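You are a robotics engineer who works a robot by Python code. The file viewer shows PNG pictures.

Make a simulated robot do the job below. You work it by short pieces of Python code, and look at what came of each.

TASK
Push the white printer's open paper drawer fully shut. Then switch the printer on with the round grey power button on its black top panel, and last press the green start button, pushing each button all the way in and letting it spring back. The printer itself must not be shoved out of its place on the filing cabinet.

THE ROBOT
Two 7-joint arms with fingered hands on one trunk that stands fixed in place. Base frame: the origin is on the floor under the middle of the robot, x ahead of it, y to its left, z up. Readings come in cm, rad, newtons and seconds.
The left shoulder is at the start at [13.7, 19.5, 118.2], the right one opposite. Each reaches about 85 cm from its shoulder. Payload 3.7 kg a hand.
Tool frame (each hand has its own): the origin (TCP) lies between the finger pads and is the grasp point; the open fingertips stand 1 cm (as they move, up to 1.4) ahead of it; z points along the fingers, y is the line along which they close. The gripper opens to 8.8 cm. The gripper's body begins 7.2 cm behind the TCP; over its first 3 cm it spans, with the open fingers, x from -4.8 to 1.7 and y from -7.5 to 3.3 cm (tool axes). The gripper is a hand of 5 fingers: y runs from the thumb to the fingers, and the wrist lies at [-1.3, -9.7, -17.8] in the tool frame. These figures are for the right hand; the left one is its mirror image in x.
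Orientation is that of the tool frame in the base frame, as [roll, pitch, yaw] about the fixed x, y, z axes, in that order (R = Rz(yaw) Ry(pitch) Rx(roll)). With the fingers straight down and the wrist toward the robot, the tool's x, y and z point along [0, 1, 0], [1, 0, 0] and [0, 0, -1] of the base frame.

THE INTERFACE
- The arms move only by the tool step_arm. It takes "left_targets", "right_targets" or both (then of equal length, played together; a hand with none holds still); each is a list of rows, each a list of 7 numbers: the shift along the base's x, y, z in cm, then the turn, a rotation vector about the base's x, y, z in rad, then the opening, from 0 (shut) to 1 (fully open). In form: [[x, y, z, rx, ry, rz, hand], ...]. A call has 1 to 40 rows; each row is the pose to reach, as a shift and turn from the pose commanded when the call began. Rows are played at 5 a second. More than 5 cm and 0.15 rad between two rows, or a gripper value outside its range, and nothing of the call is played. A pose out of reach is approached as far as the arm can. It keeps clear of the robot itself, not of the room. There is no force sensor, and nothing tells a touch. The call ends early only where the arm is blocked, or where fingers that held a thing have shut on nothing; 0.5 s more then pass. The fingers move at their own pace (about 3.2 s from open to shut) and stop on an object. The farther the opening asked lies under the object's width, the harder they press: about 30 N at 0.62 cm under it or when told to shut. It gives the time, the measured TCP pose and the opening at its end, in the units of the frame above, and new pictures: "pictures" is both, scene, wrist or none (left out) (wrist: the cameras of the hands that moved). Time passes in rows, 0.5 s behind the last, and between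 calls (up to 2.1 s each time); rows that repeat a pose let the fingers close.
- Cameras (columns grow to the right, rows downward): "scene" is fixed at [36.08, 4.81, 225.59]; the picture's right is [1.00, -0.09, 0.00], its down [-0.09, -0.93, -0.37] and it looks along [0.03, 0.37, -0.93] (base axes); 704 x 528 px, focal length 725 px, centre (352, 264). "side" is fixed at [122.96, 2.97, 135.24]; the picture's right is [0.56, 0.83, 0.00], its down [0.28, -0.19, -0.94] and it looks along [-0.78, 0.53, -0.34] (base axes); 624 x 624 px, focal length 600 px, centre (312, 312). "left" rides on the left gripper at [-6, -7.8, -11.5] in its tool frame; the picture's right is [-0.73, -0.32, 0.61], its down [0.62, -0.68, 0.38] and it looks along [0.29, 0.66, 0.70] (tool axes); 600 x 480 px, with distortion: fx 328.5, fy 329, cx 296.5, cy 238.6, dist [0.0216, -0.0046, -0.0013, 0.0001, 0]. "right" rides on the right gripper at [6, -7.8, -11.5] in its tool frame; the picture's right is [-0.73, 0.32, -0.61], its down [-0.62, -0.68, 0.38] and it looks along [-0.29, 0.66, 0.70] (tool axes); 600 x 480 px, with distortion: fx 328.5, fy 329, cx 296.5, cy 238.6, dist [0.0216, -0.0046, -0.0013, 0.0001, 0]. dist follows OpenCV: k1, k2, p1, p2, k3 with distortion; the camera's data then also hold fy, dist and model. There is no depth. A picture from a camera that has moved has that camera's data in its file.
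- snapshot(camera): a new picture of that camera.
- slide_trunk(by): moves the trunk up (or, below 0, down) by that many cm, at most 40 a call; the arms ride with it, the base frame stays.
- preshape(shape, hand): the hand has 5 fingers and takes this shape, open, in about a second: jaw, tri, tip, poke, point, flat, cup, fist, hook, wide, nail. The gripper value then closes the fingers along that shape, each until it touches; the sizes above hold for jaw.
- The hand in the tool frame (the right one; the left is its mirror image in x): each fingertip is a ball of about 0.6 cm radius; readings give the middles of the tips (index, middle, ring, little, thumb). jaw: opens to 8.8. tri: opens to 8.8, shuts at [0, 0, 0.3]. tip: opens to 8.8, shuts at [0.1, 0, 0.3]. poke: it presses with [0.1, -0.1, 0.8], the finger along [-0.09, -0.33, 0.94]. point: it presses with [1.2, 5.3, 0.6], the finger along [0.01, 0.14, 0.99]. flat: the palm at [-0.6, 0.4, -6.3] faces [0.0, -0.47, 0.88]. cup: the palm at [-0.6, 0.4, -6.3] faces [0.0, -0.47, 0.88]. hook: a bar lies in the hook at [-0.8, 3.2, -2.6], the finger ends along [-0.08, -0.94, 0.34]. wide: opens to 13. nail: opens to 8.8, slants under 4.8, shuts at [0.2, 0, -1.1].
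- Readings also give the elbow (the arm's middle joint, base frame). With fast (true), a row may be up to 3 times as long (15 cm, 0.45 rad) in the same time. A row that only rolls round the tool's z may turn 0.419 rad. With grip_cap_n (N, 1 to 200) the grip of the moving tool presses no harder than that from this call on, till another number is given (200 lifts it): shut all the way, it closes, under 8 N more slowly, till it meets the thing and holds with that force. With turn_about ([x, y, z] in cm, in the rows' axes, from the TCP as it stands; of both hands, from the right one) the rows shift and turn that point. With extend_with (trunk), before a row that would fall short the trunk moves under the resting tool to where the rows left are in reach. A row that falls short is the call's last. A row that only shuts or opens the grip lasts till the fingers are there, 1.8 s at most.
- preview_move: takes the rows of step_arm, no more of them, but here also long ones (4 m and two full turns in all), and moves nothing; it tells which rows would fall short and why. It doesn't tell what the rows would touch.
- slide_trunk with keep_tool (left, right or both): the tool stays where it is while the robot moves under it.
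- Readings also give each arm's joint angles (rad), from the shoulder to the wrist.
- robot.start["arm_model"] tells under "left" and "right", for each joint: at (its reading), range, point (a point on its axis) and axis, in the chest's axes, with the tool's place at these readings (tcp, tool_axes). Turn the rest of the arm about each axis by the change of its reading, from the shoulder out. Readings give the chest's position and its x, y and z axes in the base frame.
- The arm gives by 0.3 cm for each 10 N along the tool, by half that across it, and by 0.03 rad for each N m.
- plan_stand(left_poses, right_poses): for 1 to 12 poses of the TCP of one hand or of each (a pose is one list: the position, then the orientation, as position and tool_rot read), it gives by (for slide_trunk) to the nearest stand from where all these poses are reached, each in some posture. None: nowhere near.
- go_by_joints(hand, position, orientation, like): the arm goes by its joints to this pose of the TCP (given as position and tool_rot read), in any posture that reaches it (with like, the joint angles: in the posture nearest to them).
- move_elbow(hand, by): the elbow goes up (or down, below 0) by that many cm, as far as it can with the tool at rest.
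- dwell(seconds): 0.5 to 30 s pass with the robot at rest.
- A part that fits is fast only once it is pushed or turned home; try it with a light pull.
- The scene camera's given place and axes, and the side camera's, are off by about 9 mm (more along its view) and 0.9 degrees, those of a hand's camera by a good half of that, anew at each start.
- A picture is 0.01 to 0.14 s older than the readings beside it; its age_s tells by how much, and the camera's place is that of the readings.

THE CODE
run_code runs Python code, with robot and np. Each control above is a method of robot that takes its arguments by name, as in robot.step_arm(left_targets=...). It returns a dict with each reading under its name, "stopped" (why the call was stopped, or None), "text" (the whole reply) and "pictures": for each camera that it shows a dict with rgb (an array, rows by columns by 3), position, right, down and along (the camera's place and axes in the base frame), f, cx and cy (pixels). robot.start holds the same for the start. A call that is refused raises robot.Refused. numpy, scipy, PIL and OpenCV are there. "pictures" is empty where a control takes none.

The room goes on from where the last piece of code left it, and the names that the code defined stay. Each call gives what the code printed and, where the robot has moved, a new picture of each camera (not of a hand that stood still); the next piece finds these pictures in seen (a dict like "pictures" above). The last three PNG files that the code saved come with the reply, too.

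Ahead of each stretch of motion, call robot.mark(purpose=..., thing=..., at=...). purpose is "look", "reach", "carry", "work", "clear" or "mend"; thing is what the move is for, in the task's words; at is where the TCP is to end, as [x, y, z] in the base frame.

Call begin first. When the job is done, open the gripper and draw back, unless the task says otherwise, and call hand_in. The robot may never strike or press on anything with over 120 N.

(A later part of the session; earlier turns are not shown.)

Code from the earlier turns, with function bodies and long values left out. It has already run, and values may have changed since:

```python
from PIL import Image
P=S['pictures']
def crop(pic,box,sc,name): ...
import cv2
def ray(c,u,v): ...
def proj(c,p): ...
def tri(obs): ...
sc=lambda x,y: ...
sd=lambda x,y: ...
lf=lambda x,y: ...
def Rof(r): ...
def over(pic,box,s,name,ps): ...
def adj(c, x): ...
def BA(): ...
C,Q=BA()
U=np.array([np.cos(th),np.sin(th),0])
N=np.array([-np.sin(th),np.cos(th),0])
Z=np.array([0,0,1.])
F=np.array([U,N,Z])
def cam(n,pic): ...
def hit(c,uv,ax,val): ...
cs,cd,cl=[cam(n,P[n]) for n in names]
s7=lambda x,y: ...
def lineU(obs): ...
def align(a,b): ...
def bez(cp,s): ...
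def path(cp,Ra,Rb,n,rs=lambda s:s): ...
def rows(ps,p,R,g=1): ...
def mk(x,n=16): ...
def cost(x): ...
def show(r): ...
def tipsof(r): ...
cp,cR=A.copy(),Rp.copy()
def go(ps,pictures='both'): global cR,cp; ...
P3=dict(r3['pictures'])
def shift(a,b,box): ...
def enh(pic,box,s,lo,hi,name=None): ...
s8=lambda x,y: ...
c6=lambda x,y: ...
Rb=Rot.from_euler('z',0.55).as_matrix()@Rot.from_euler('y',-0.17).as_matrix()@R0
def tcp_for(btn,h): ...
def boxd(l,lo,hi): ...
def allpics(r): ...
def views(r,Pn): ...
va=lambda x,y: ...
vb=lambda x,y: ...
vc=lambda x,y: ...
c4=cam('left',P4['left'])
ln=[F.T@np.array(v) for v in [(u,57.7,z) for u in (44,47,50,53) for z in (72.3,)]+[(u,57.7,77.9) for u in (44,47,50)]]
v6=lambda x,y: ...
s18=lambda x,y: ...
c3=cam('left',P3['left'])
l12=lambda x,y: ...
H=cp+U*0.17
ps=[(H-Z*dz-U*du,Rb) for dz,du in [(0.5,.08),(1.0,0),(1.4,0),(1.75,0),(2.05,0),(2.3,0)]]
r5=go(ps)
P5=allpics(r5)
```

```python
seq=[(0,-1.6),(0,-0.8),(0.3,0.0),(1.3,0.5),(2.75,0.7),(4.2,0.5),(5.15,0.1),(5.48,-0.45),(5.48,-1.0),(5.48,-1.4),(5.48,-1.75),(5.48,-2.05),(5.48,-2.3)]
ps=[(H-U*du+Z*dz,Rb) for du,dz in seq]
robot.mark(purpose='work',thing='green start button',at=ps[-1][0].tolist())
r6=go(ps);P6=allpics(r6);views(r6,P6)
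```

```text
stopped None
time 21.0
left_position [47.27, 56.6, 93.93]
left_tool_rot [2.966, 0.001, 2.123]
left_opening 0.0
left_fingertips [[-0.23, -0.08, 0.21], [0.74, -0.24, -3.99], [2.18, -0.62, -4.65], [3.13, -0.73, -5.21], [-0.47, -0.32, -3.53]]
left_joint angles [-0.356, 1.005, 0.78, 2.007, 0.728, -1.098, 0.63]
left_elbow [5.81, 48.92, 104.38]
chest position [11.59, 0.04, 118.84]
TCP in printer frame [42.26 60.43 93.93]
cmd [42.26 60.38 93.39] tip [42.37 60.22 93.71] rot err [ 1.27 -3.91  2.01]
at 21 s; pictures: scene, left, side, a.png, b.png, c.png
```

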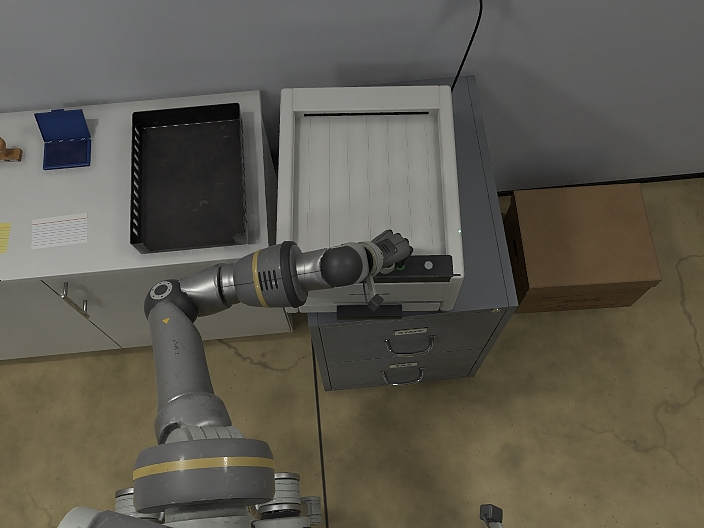

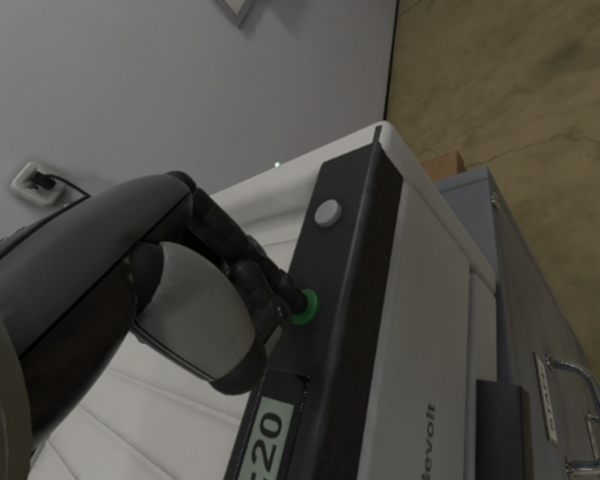

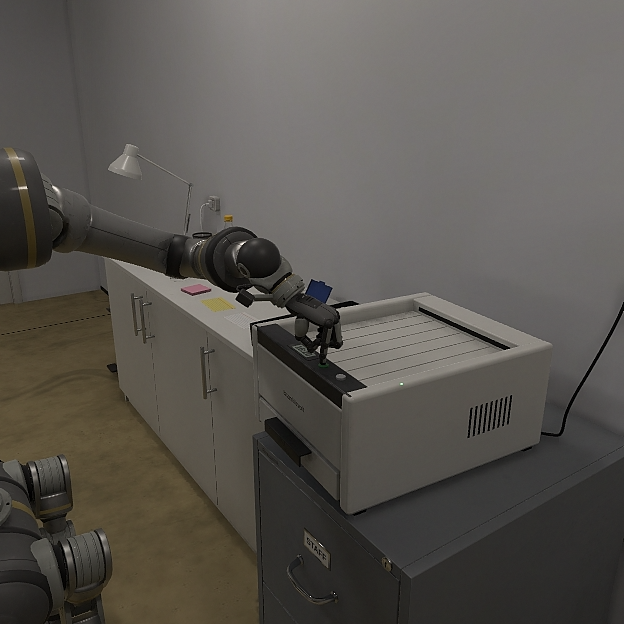

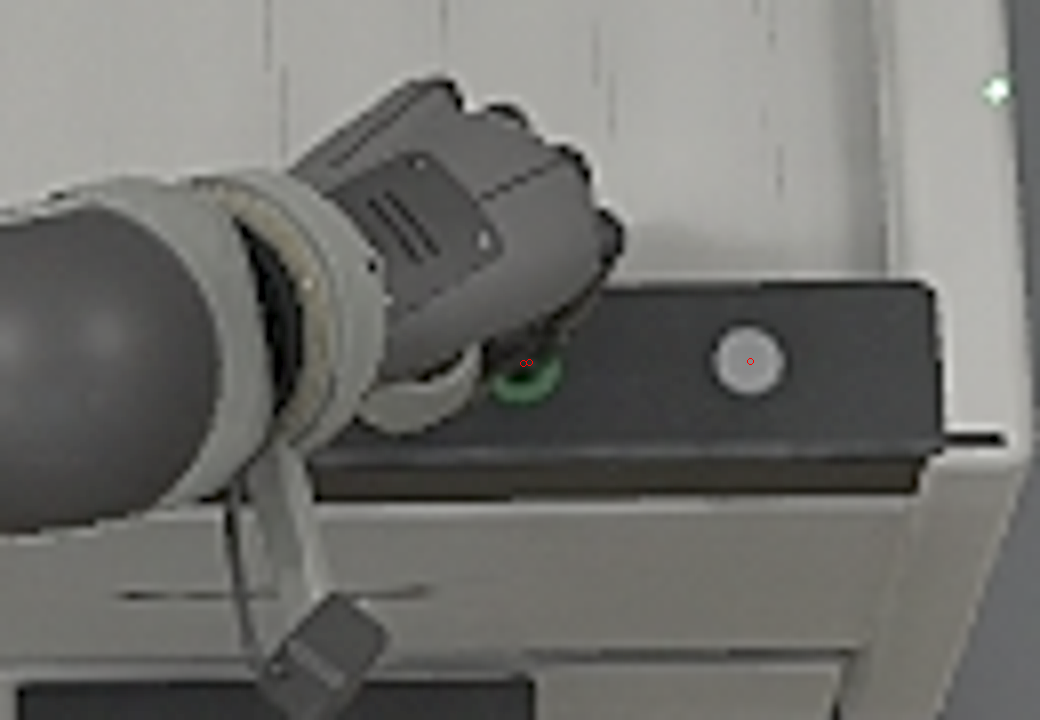

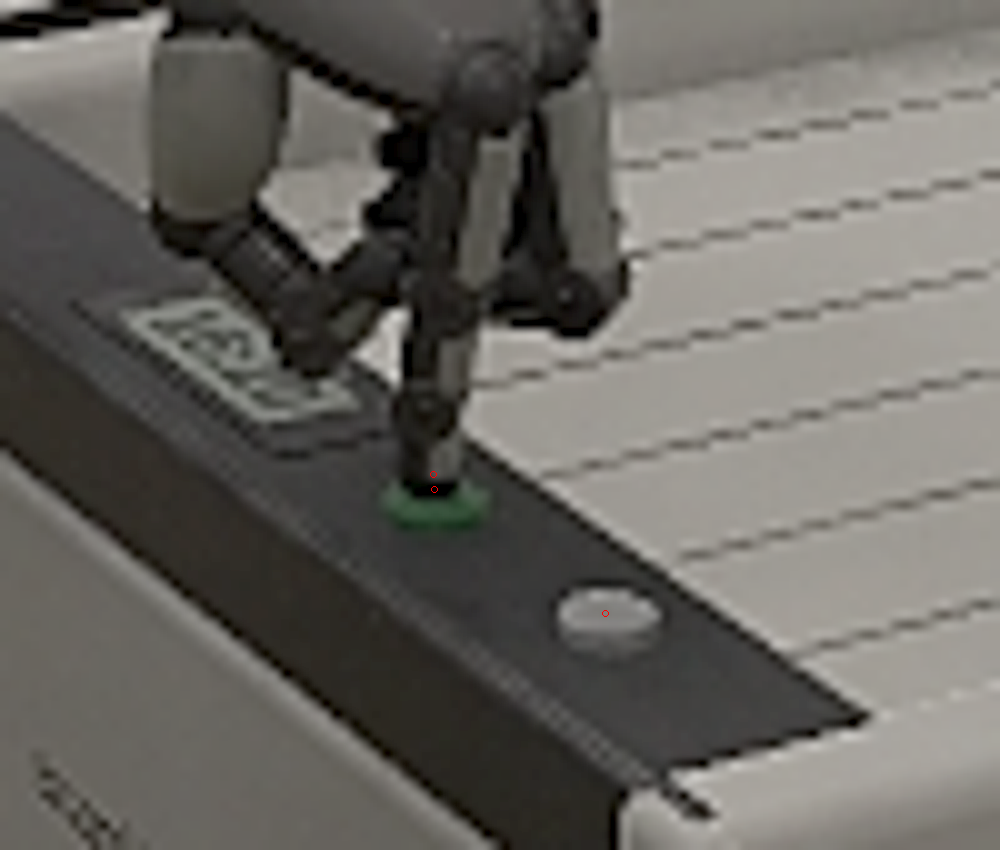

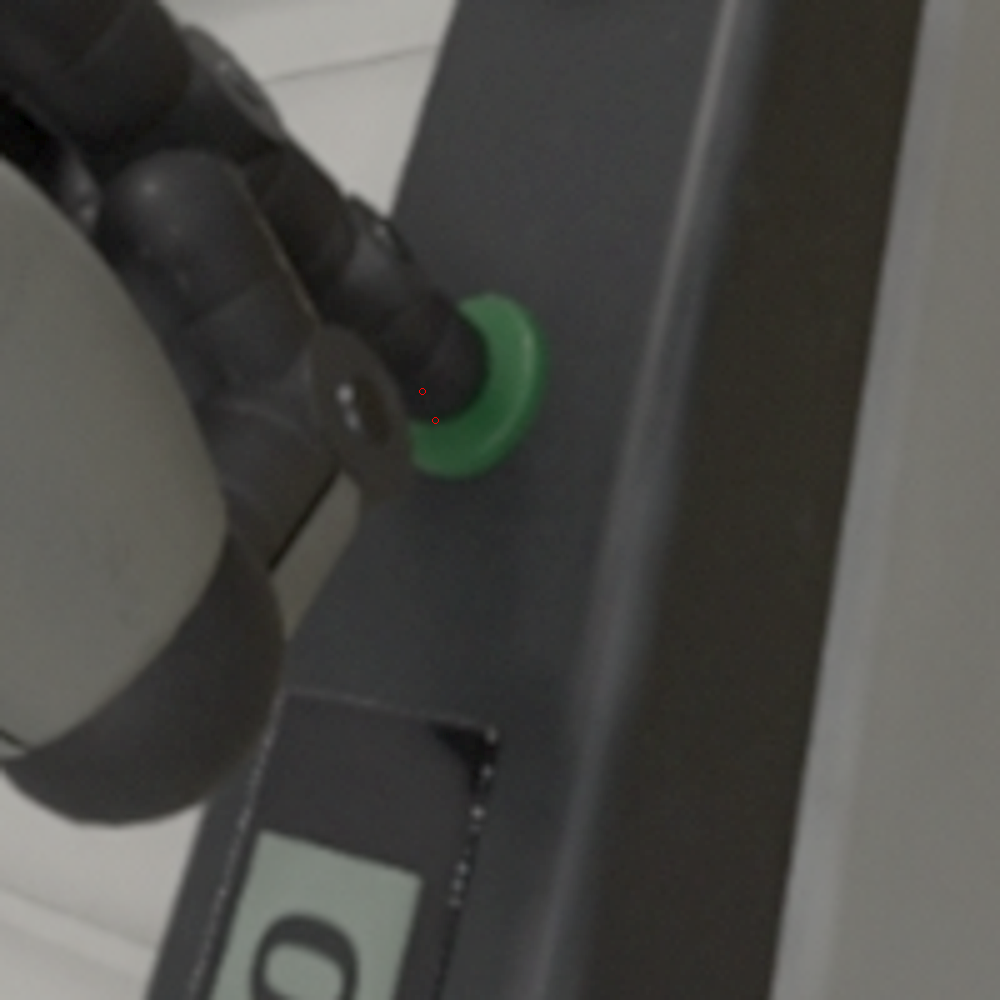

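```python
E=np.array([44.5,45,107.])
ps=path([cp,cp+Z*8,cp+Z*11-N*4,E],Rb,Rb,10)
pv=robot.preview_move(left_targets=rows(ps,cp,cR))['text'];assert 'every row' in pv,pv
robot.mark(purpose='clear',thing='green start button',at=E.tolist())
r7=go(ps,'none')
r8=robot.preshape(shape='jaw',hand='left');show(r8)
P8=allpics(r8)
Image.fromarray(np.hstack([cv2.resize(np.asarray(p['side']['rgb'])[330:520,250:420].astype(np.uint8),None,fx=4,fy=4,interpolation=cv2.INTER_CUBIC) for p in (P3,P8)])).point(lambda v:255*(v/255)**0.7).save('a.png')
over(cam('side',P8['side']),(280,315,380,400),10,'b.png',[Q['grey'],Q['green']])
print('printer shift px',shift(P['side'],P8['side'],(455,385,525,445)),shift(P['scene'],P8['scene'],(400,80,460,130)))
```

```text
stopped None
time 23.5
left_position [44.3, 44.99, 106.96]
left_tool_rot [2.974, 0.0, 2.122]
left_opening 0.0
left_fingertips [[-0.23, -0.07, 0.31], [0.74, -0.24, -3.99], [2.18, -0.62, -4.65], [3.13, -0.73, -5.21], [-0.44, -0.19, -3.48]]
left_joint angles [-0.293, 1.141, 1.009, 2.423, 0.904, -1.616, 0.89]
left_elbow [8.5, 50.88, 107.67]
chest position [11.75, 0.09, 118.86]
TCP in printer frame [ 40.3   48.61 106.96]
cmd [ 40.49  48.64 107.  ] tip [ 40.42  48.41 106.64] rot err [-2.06  3.43  1.  ]
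stopped None
time 24.4
left_position [44.3, 44.98, 106.97]
left_tool_rot [2.975, 0.0, 2.121]
left_opening 8.09
left_fingertips [[-0.51, 4.65, 0.33], [0.94, 4.61, 0.43], [2.28, 4.34, 0.03], [3.71, 4.22, -1.37], [0.01, -4.75, 0.16]]
left_joint angles [-0.293, 1.141, 1.009, 2.423, 0.906, -1.616, 0.89]
left_elbow [8.74, 51.03, 107.75]
chest position [11.75, 0.09, 118.86]
TCP in printer frame [ 40.3   48.6  106.97]
printer shift px (0.998, array([0.01, 0.02], dtype=float32)) (1.0, array([-0.  ,  0.02], dtype=float32))
at 24 s; pictures: scene, left, side, a.png, b.png
```

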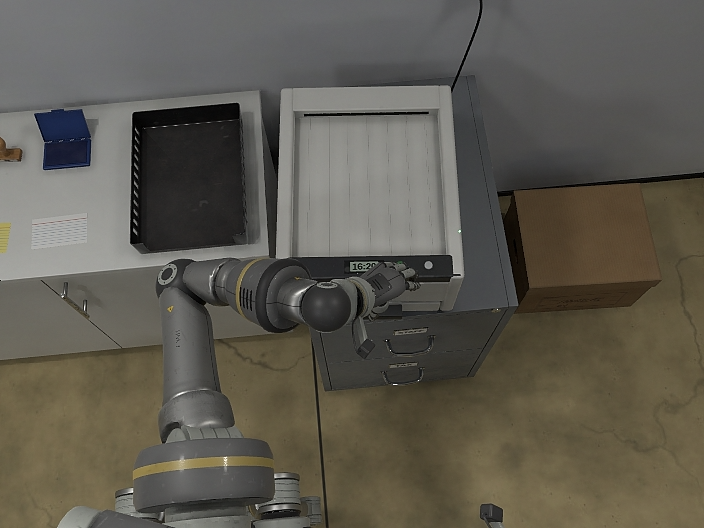

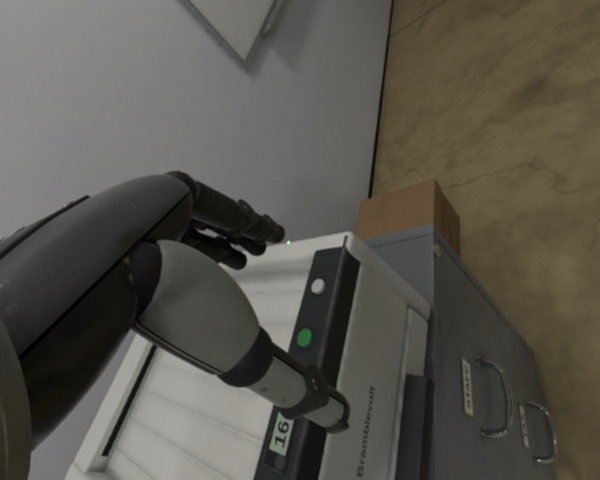

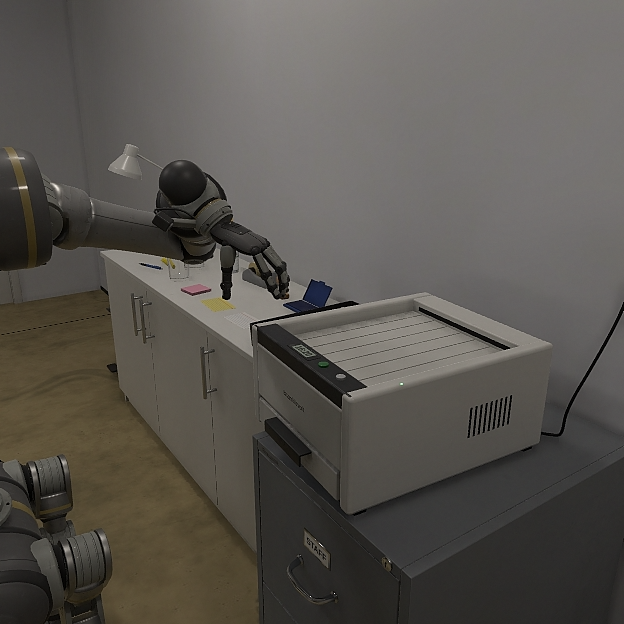

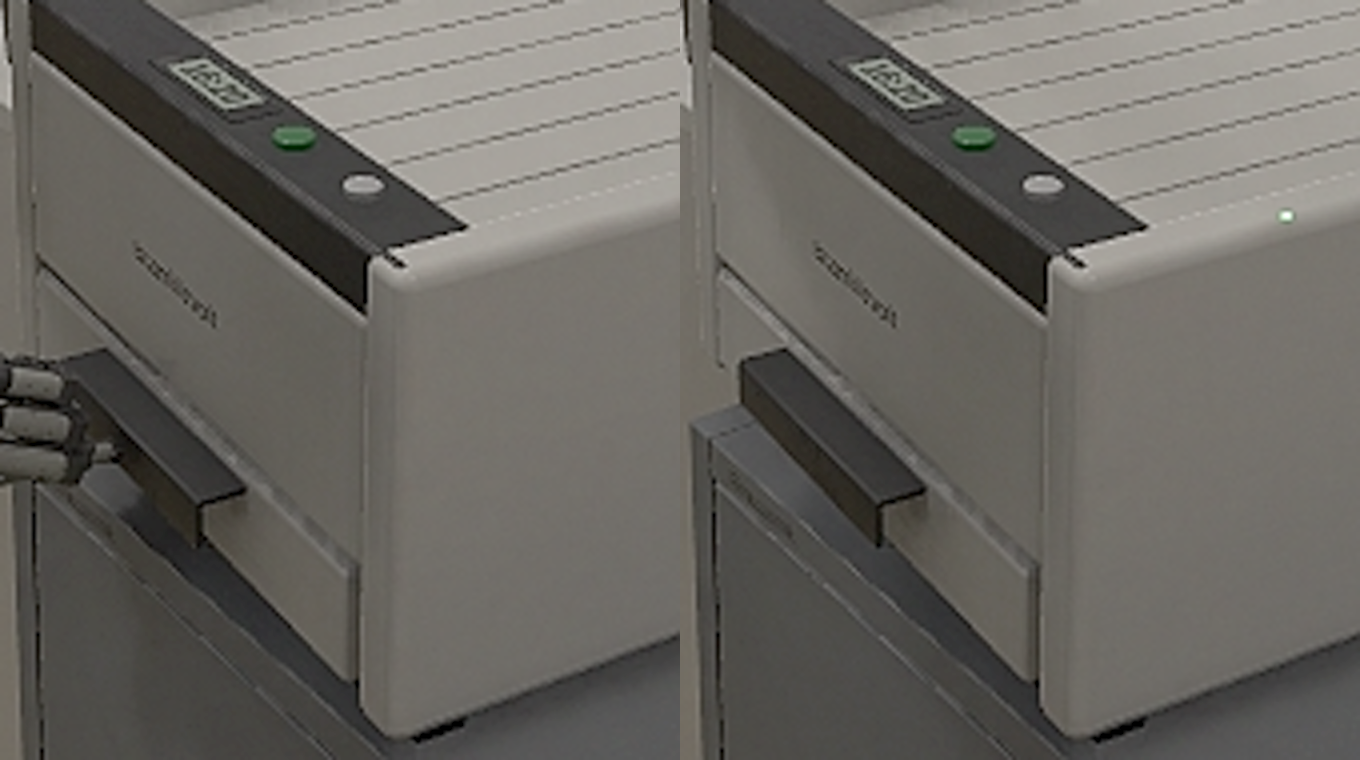

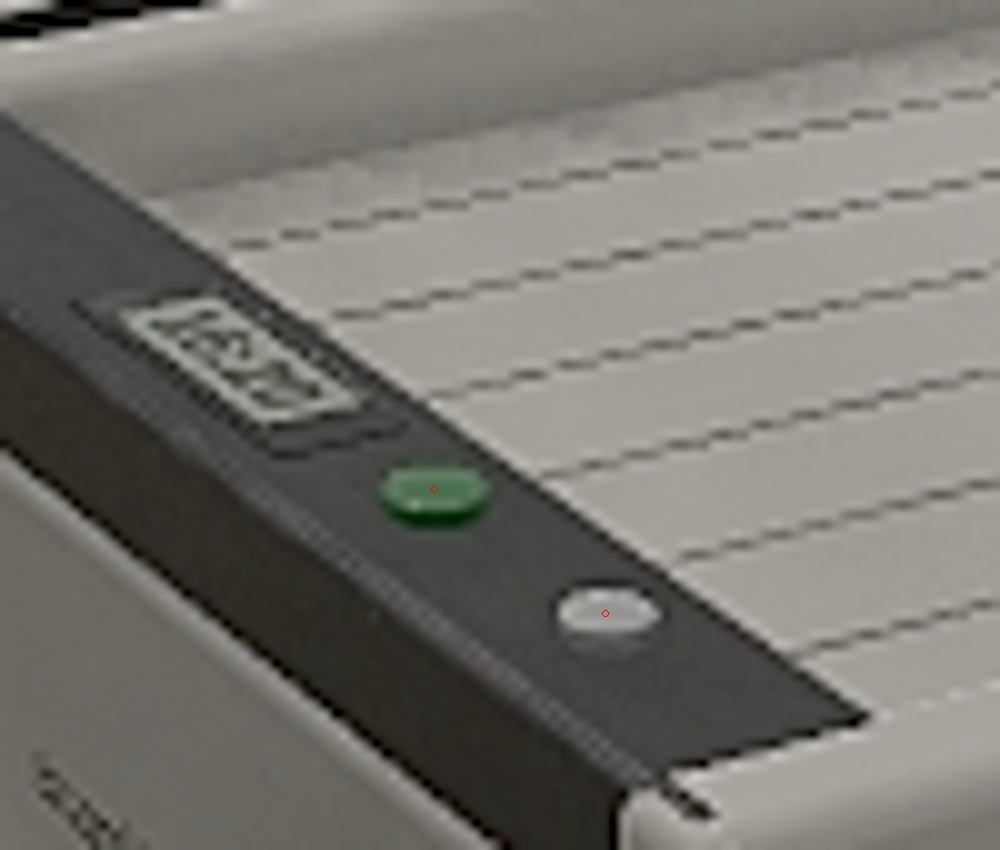

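Request:
hand_in()

```text
Handed in.
```

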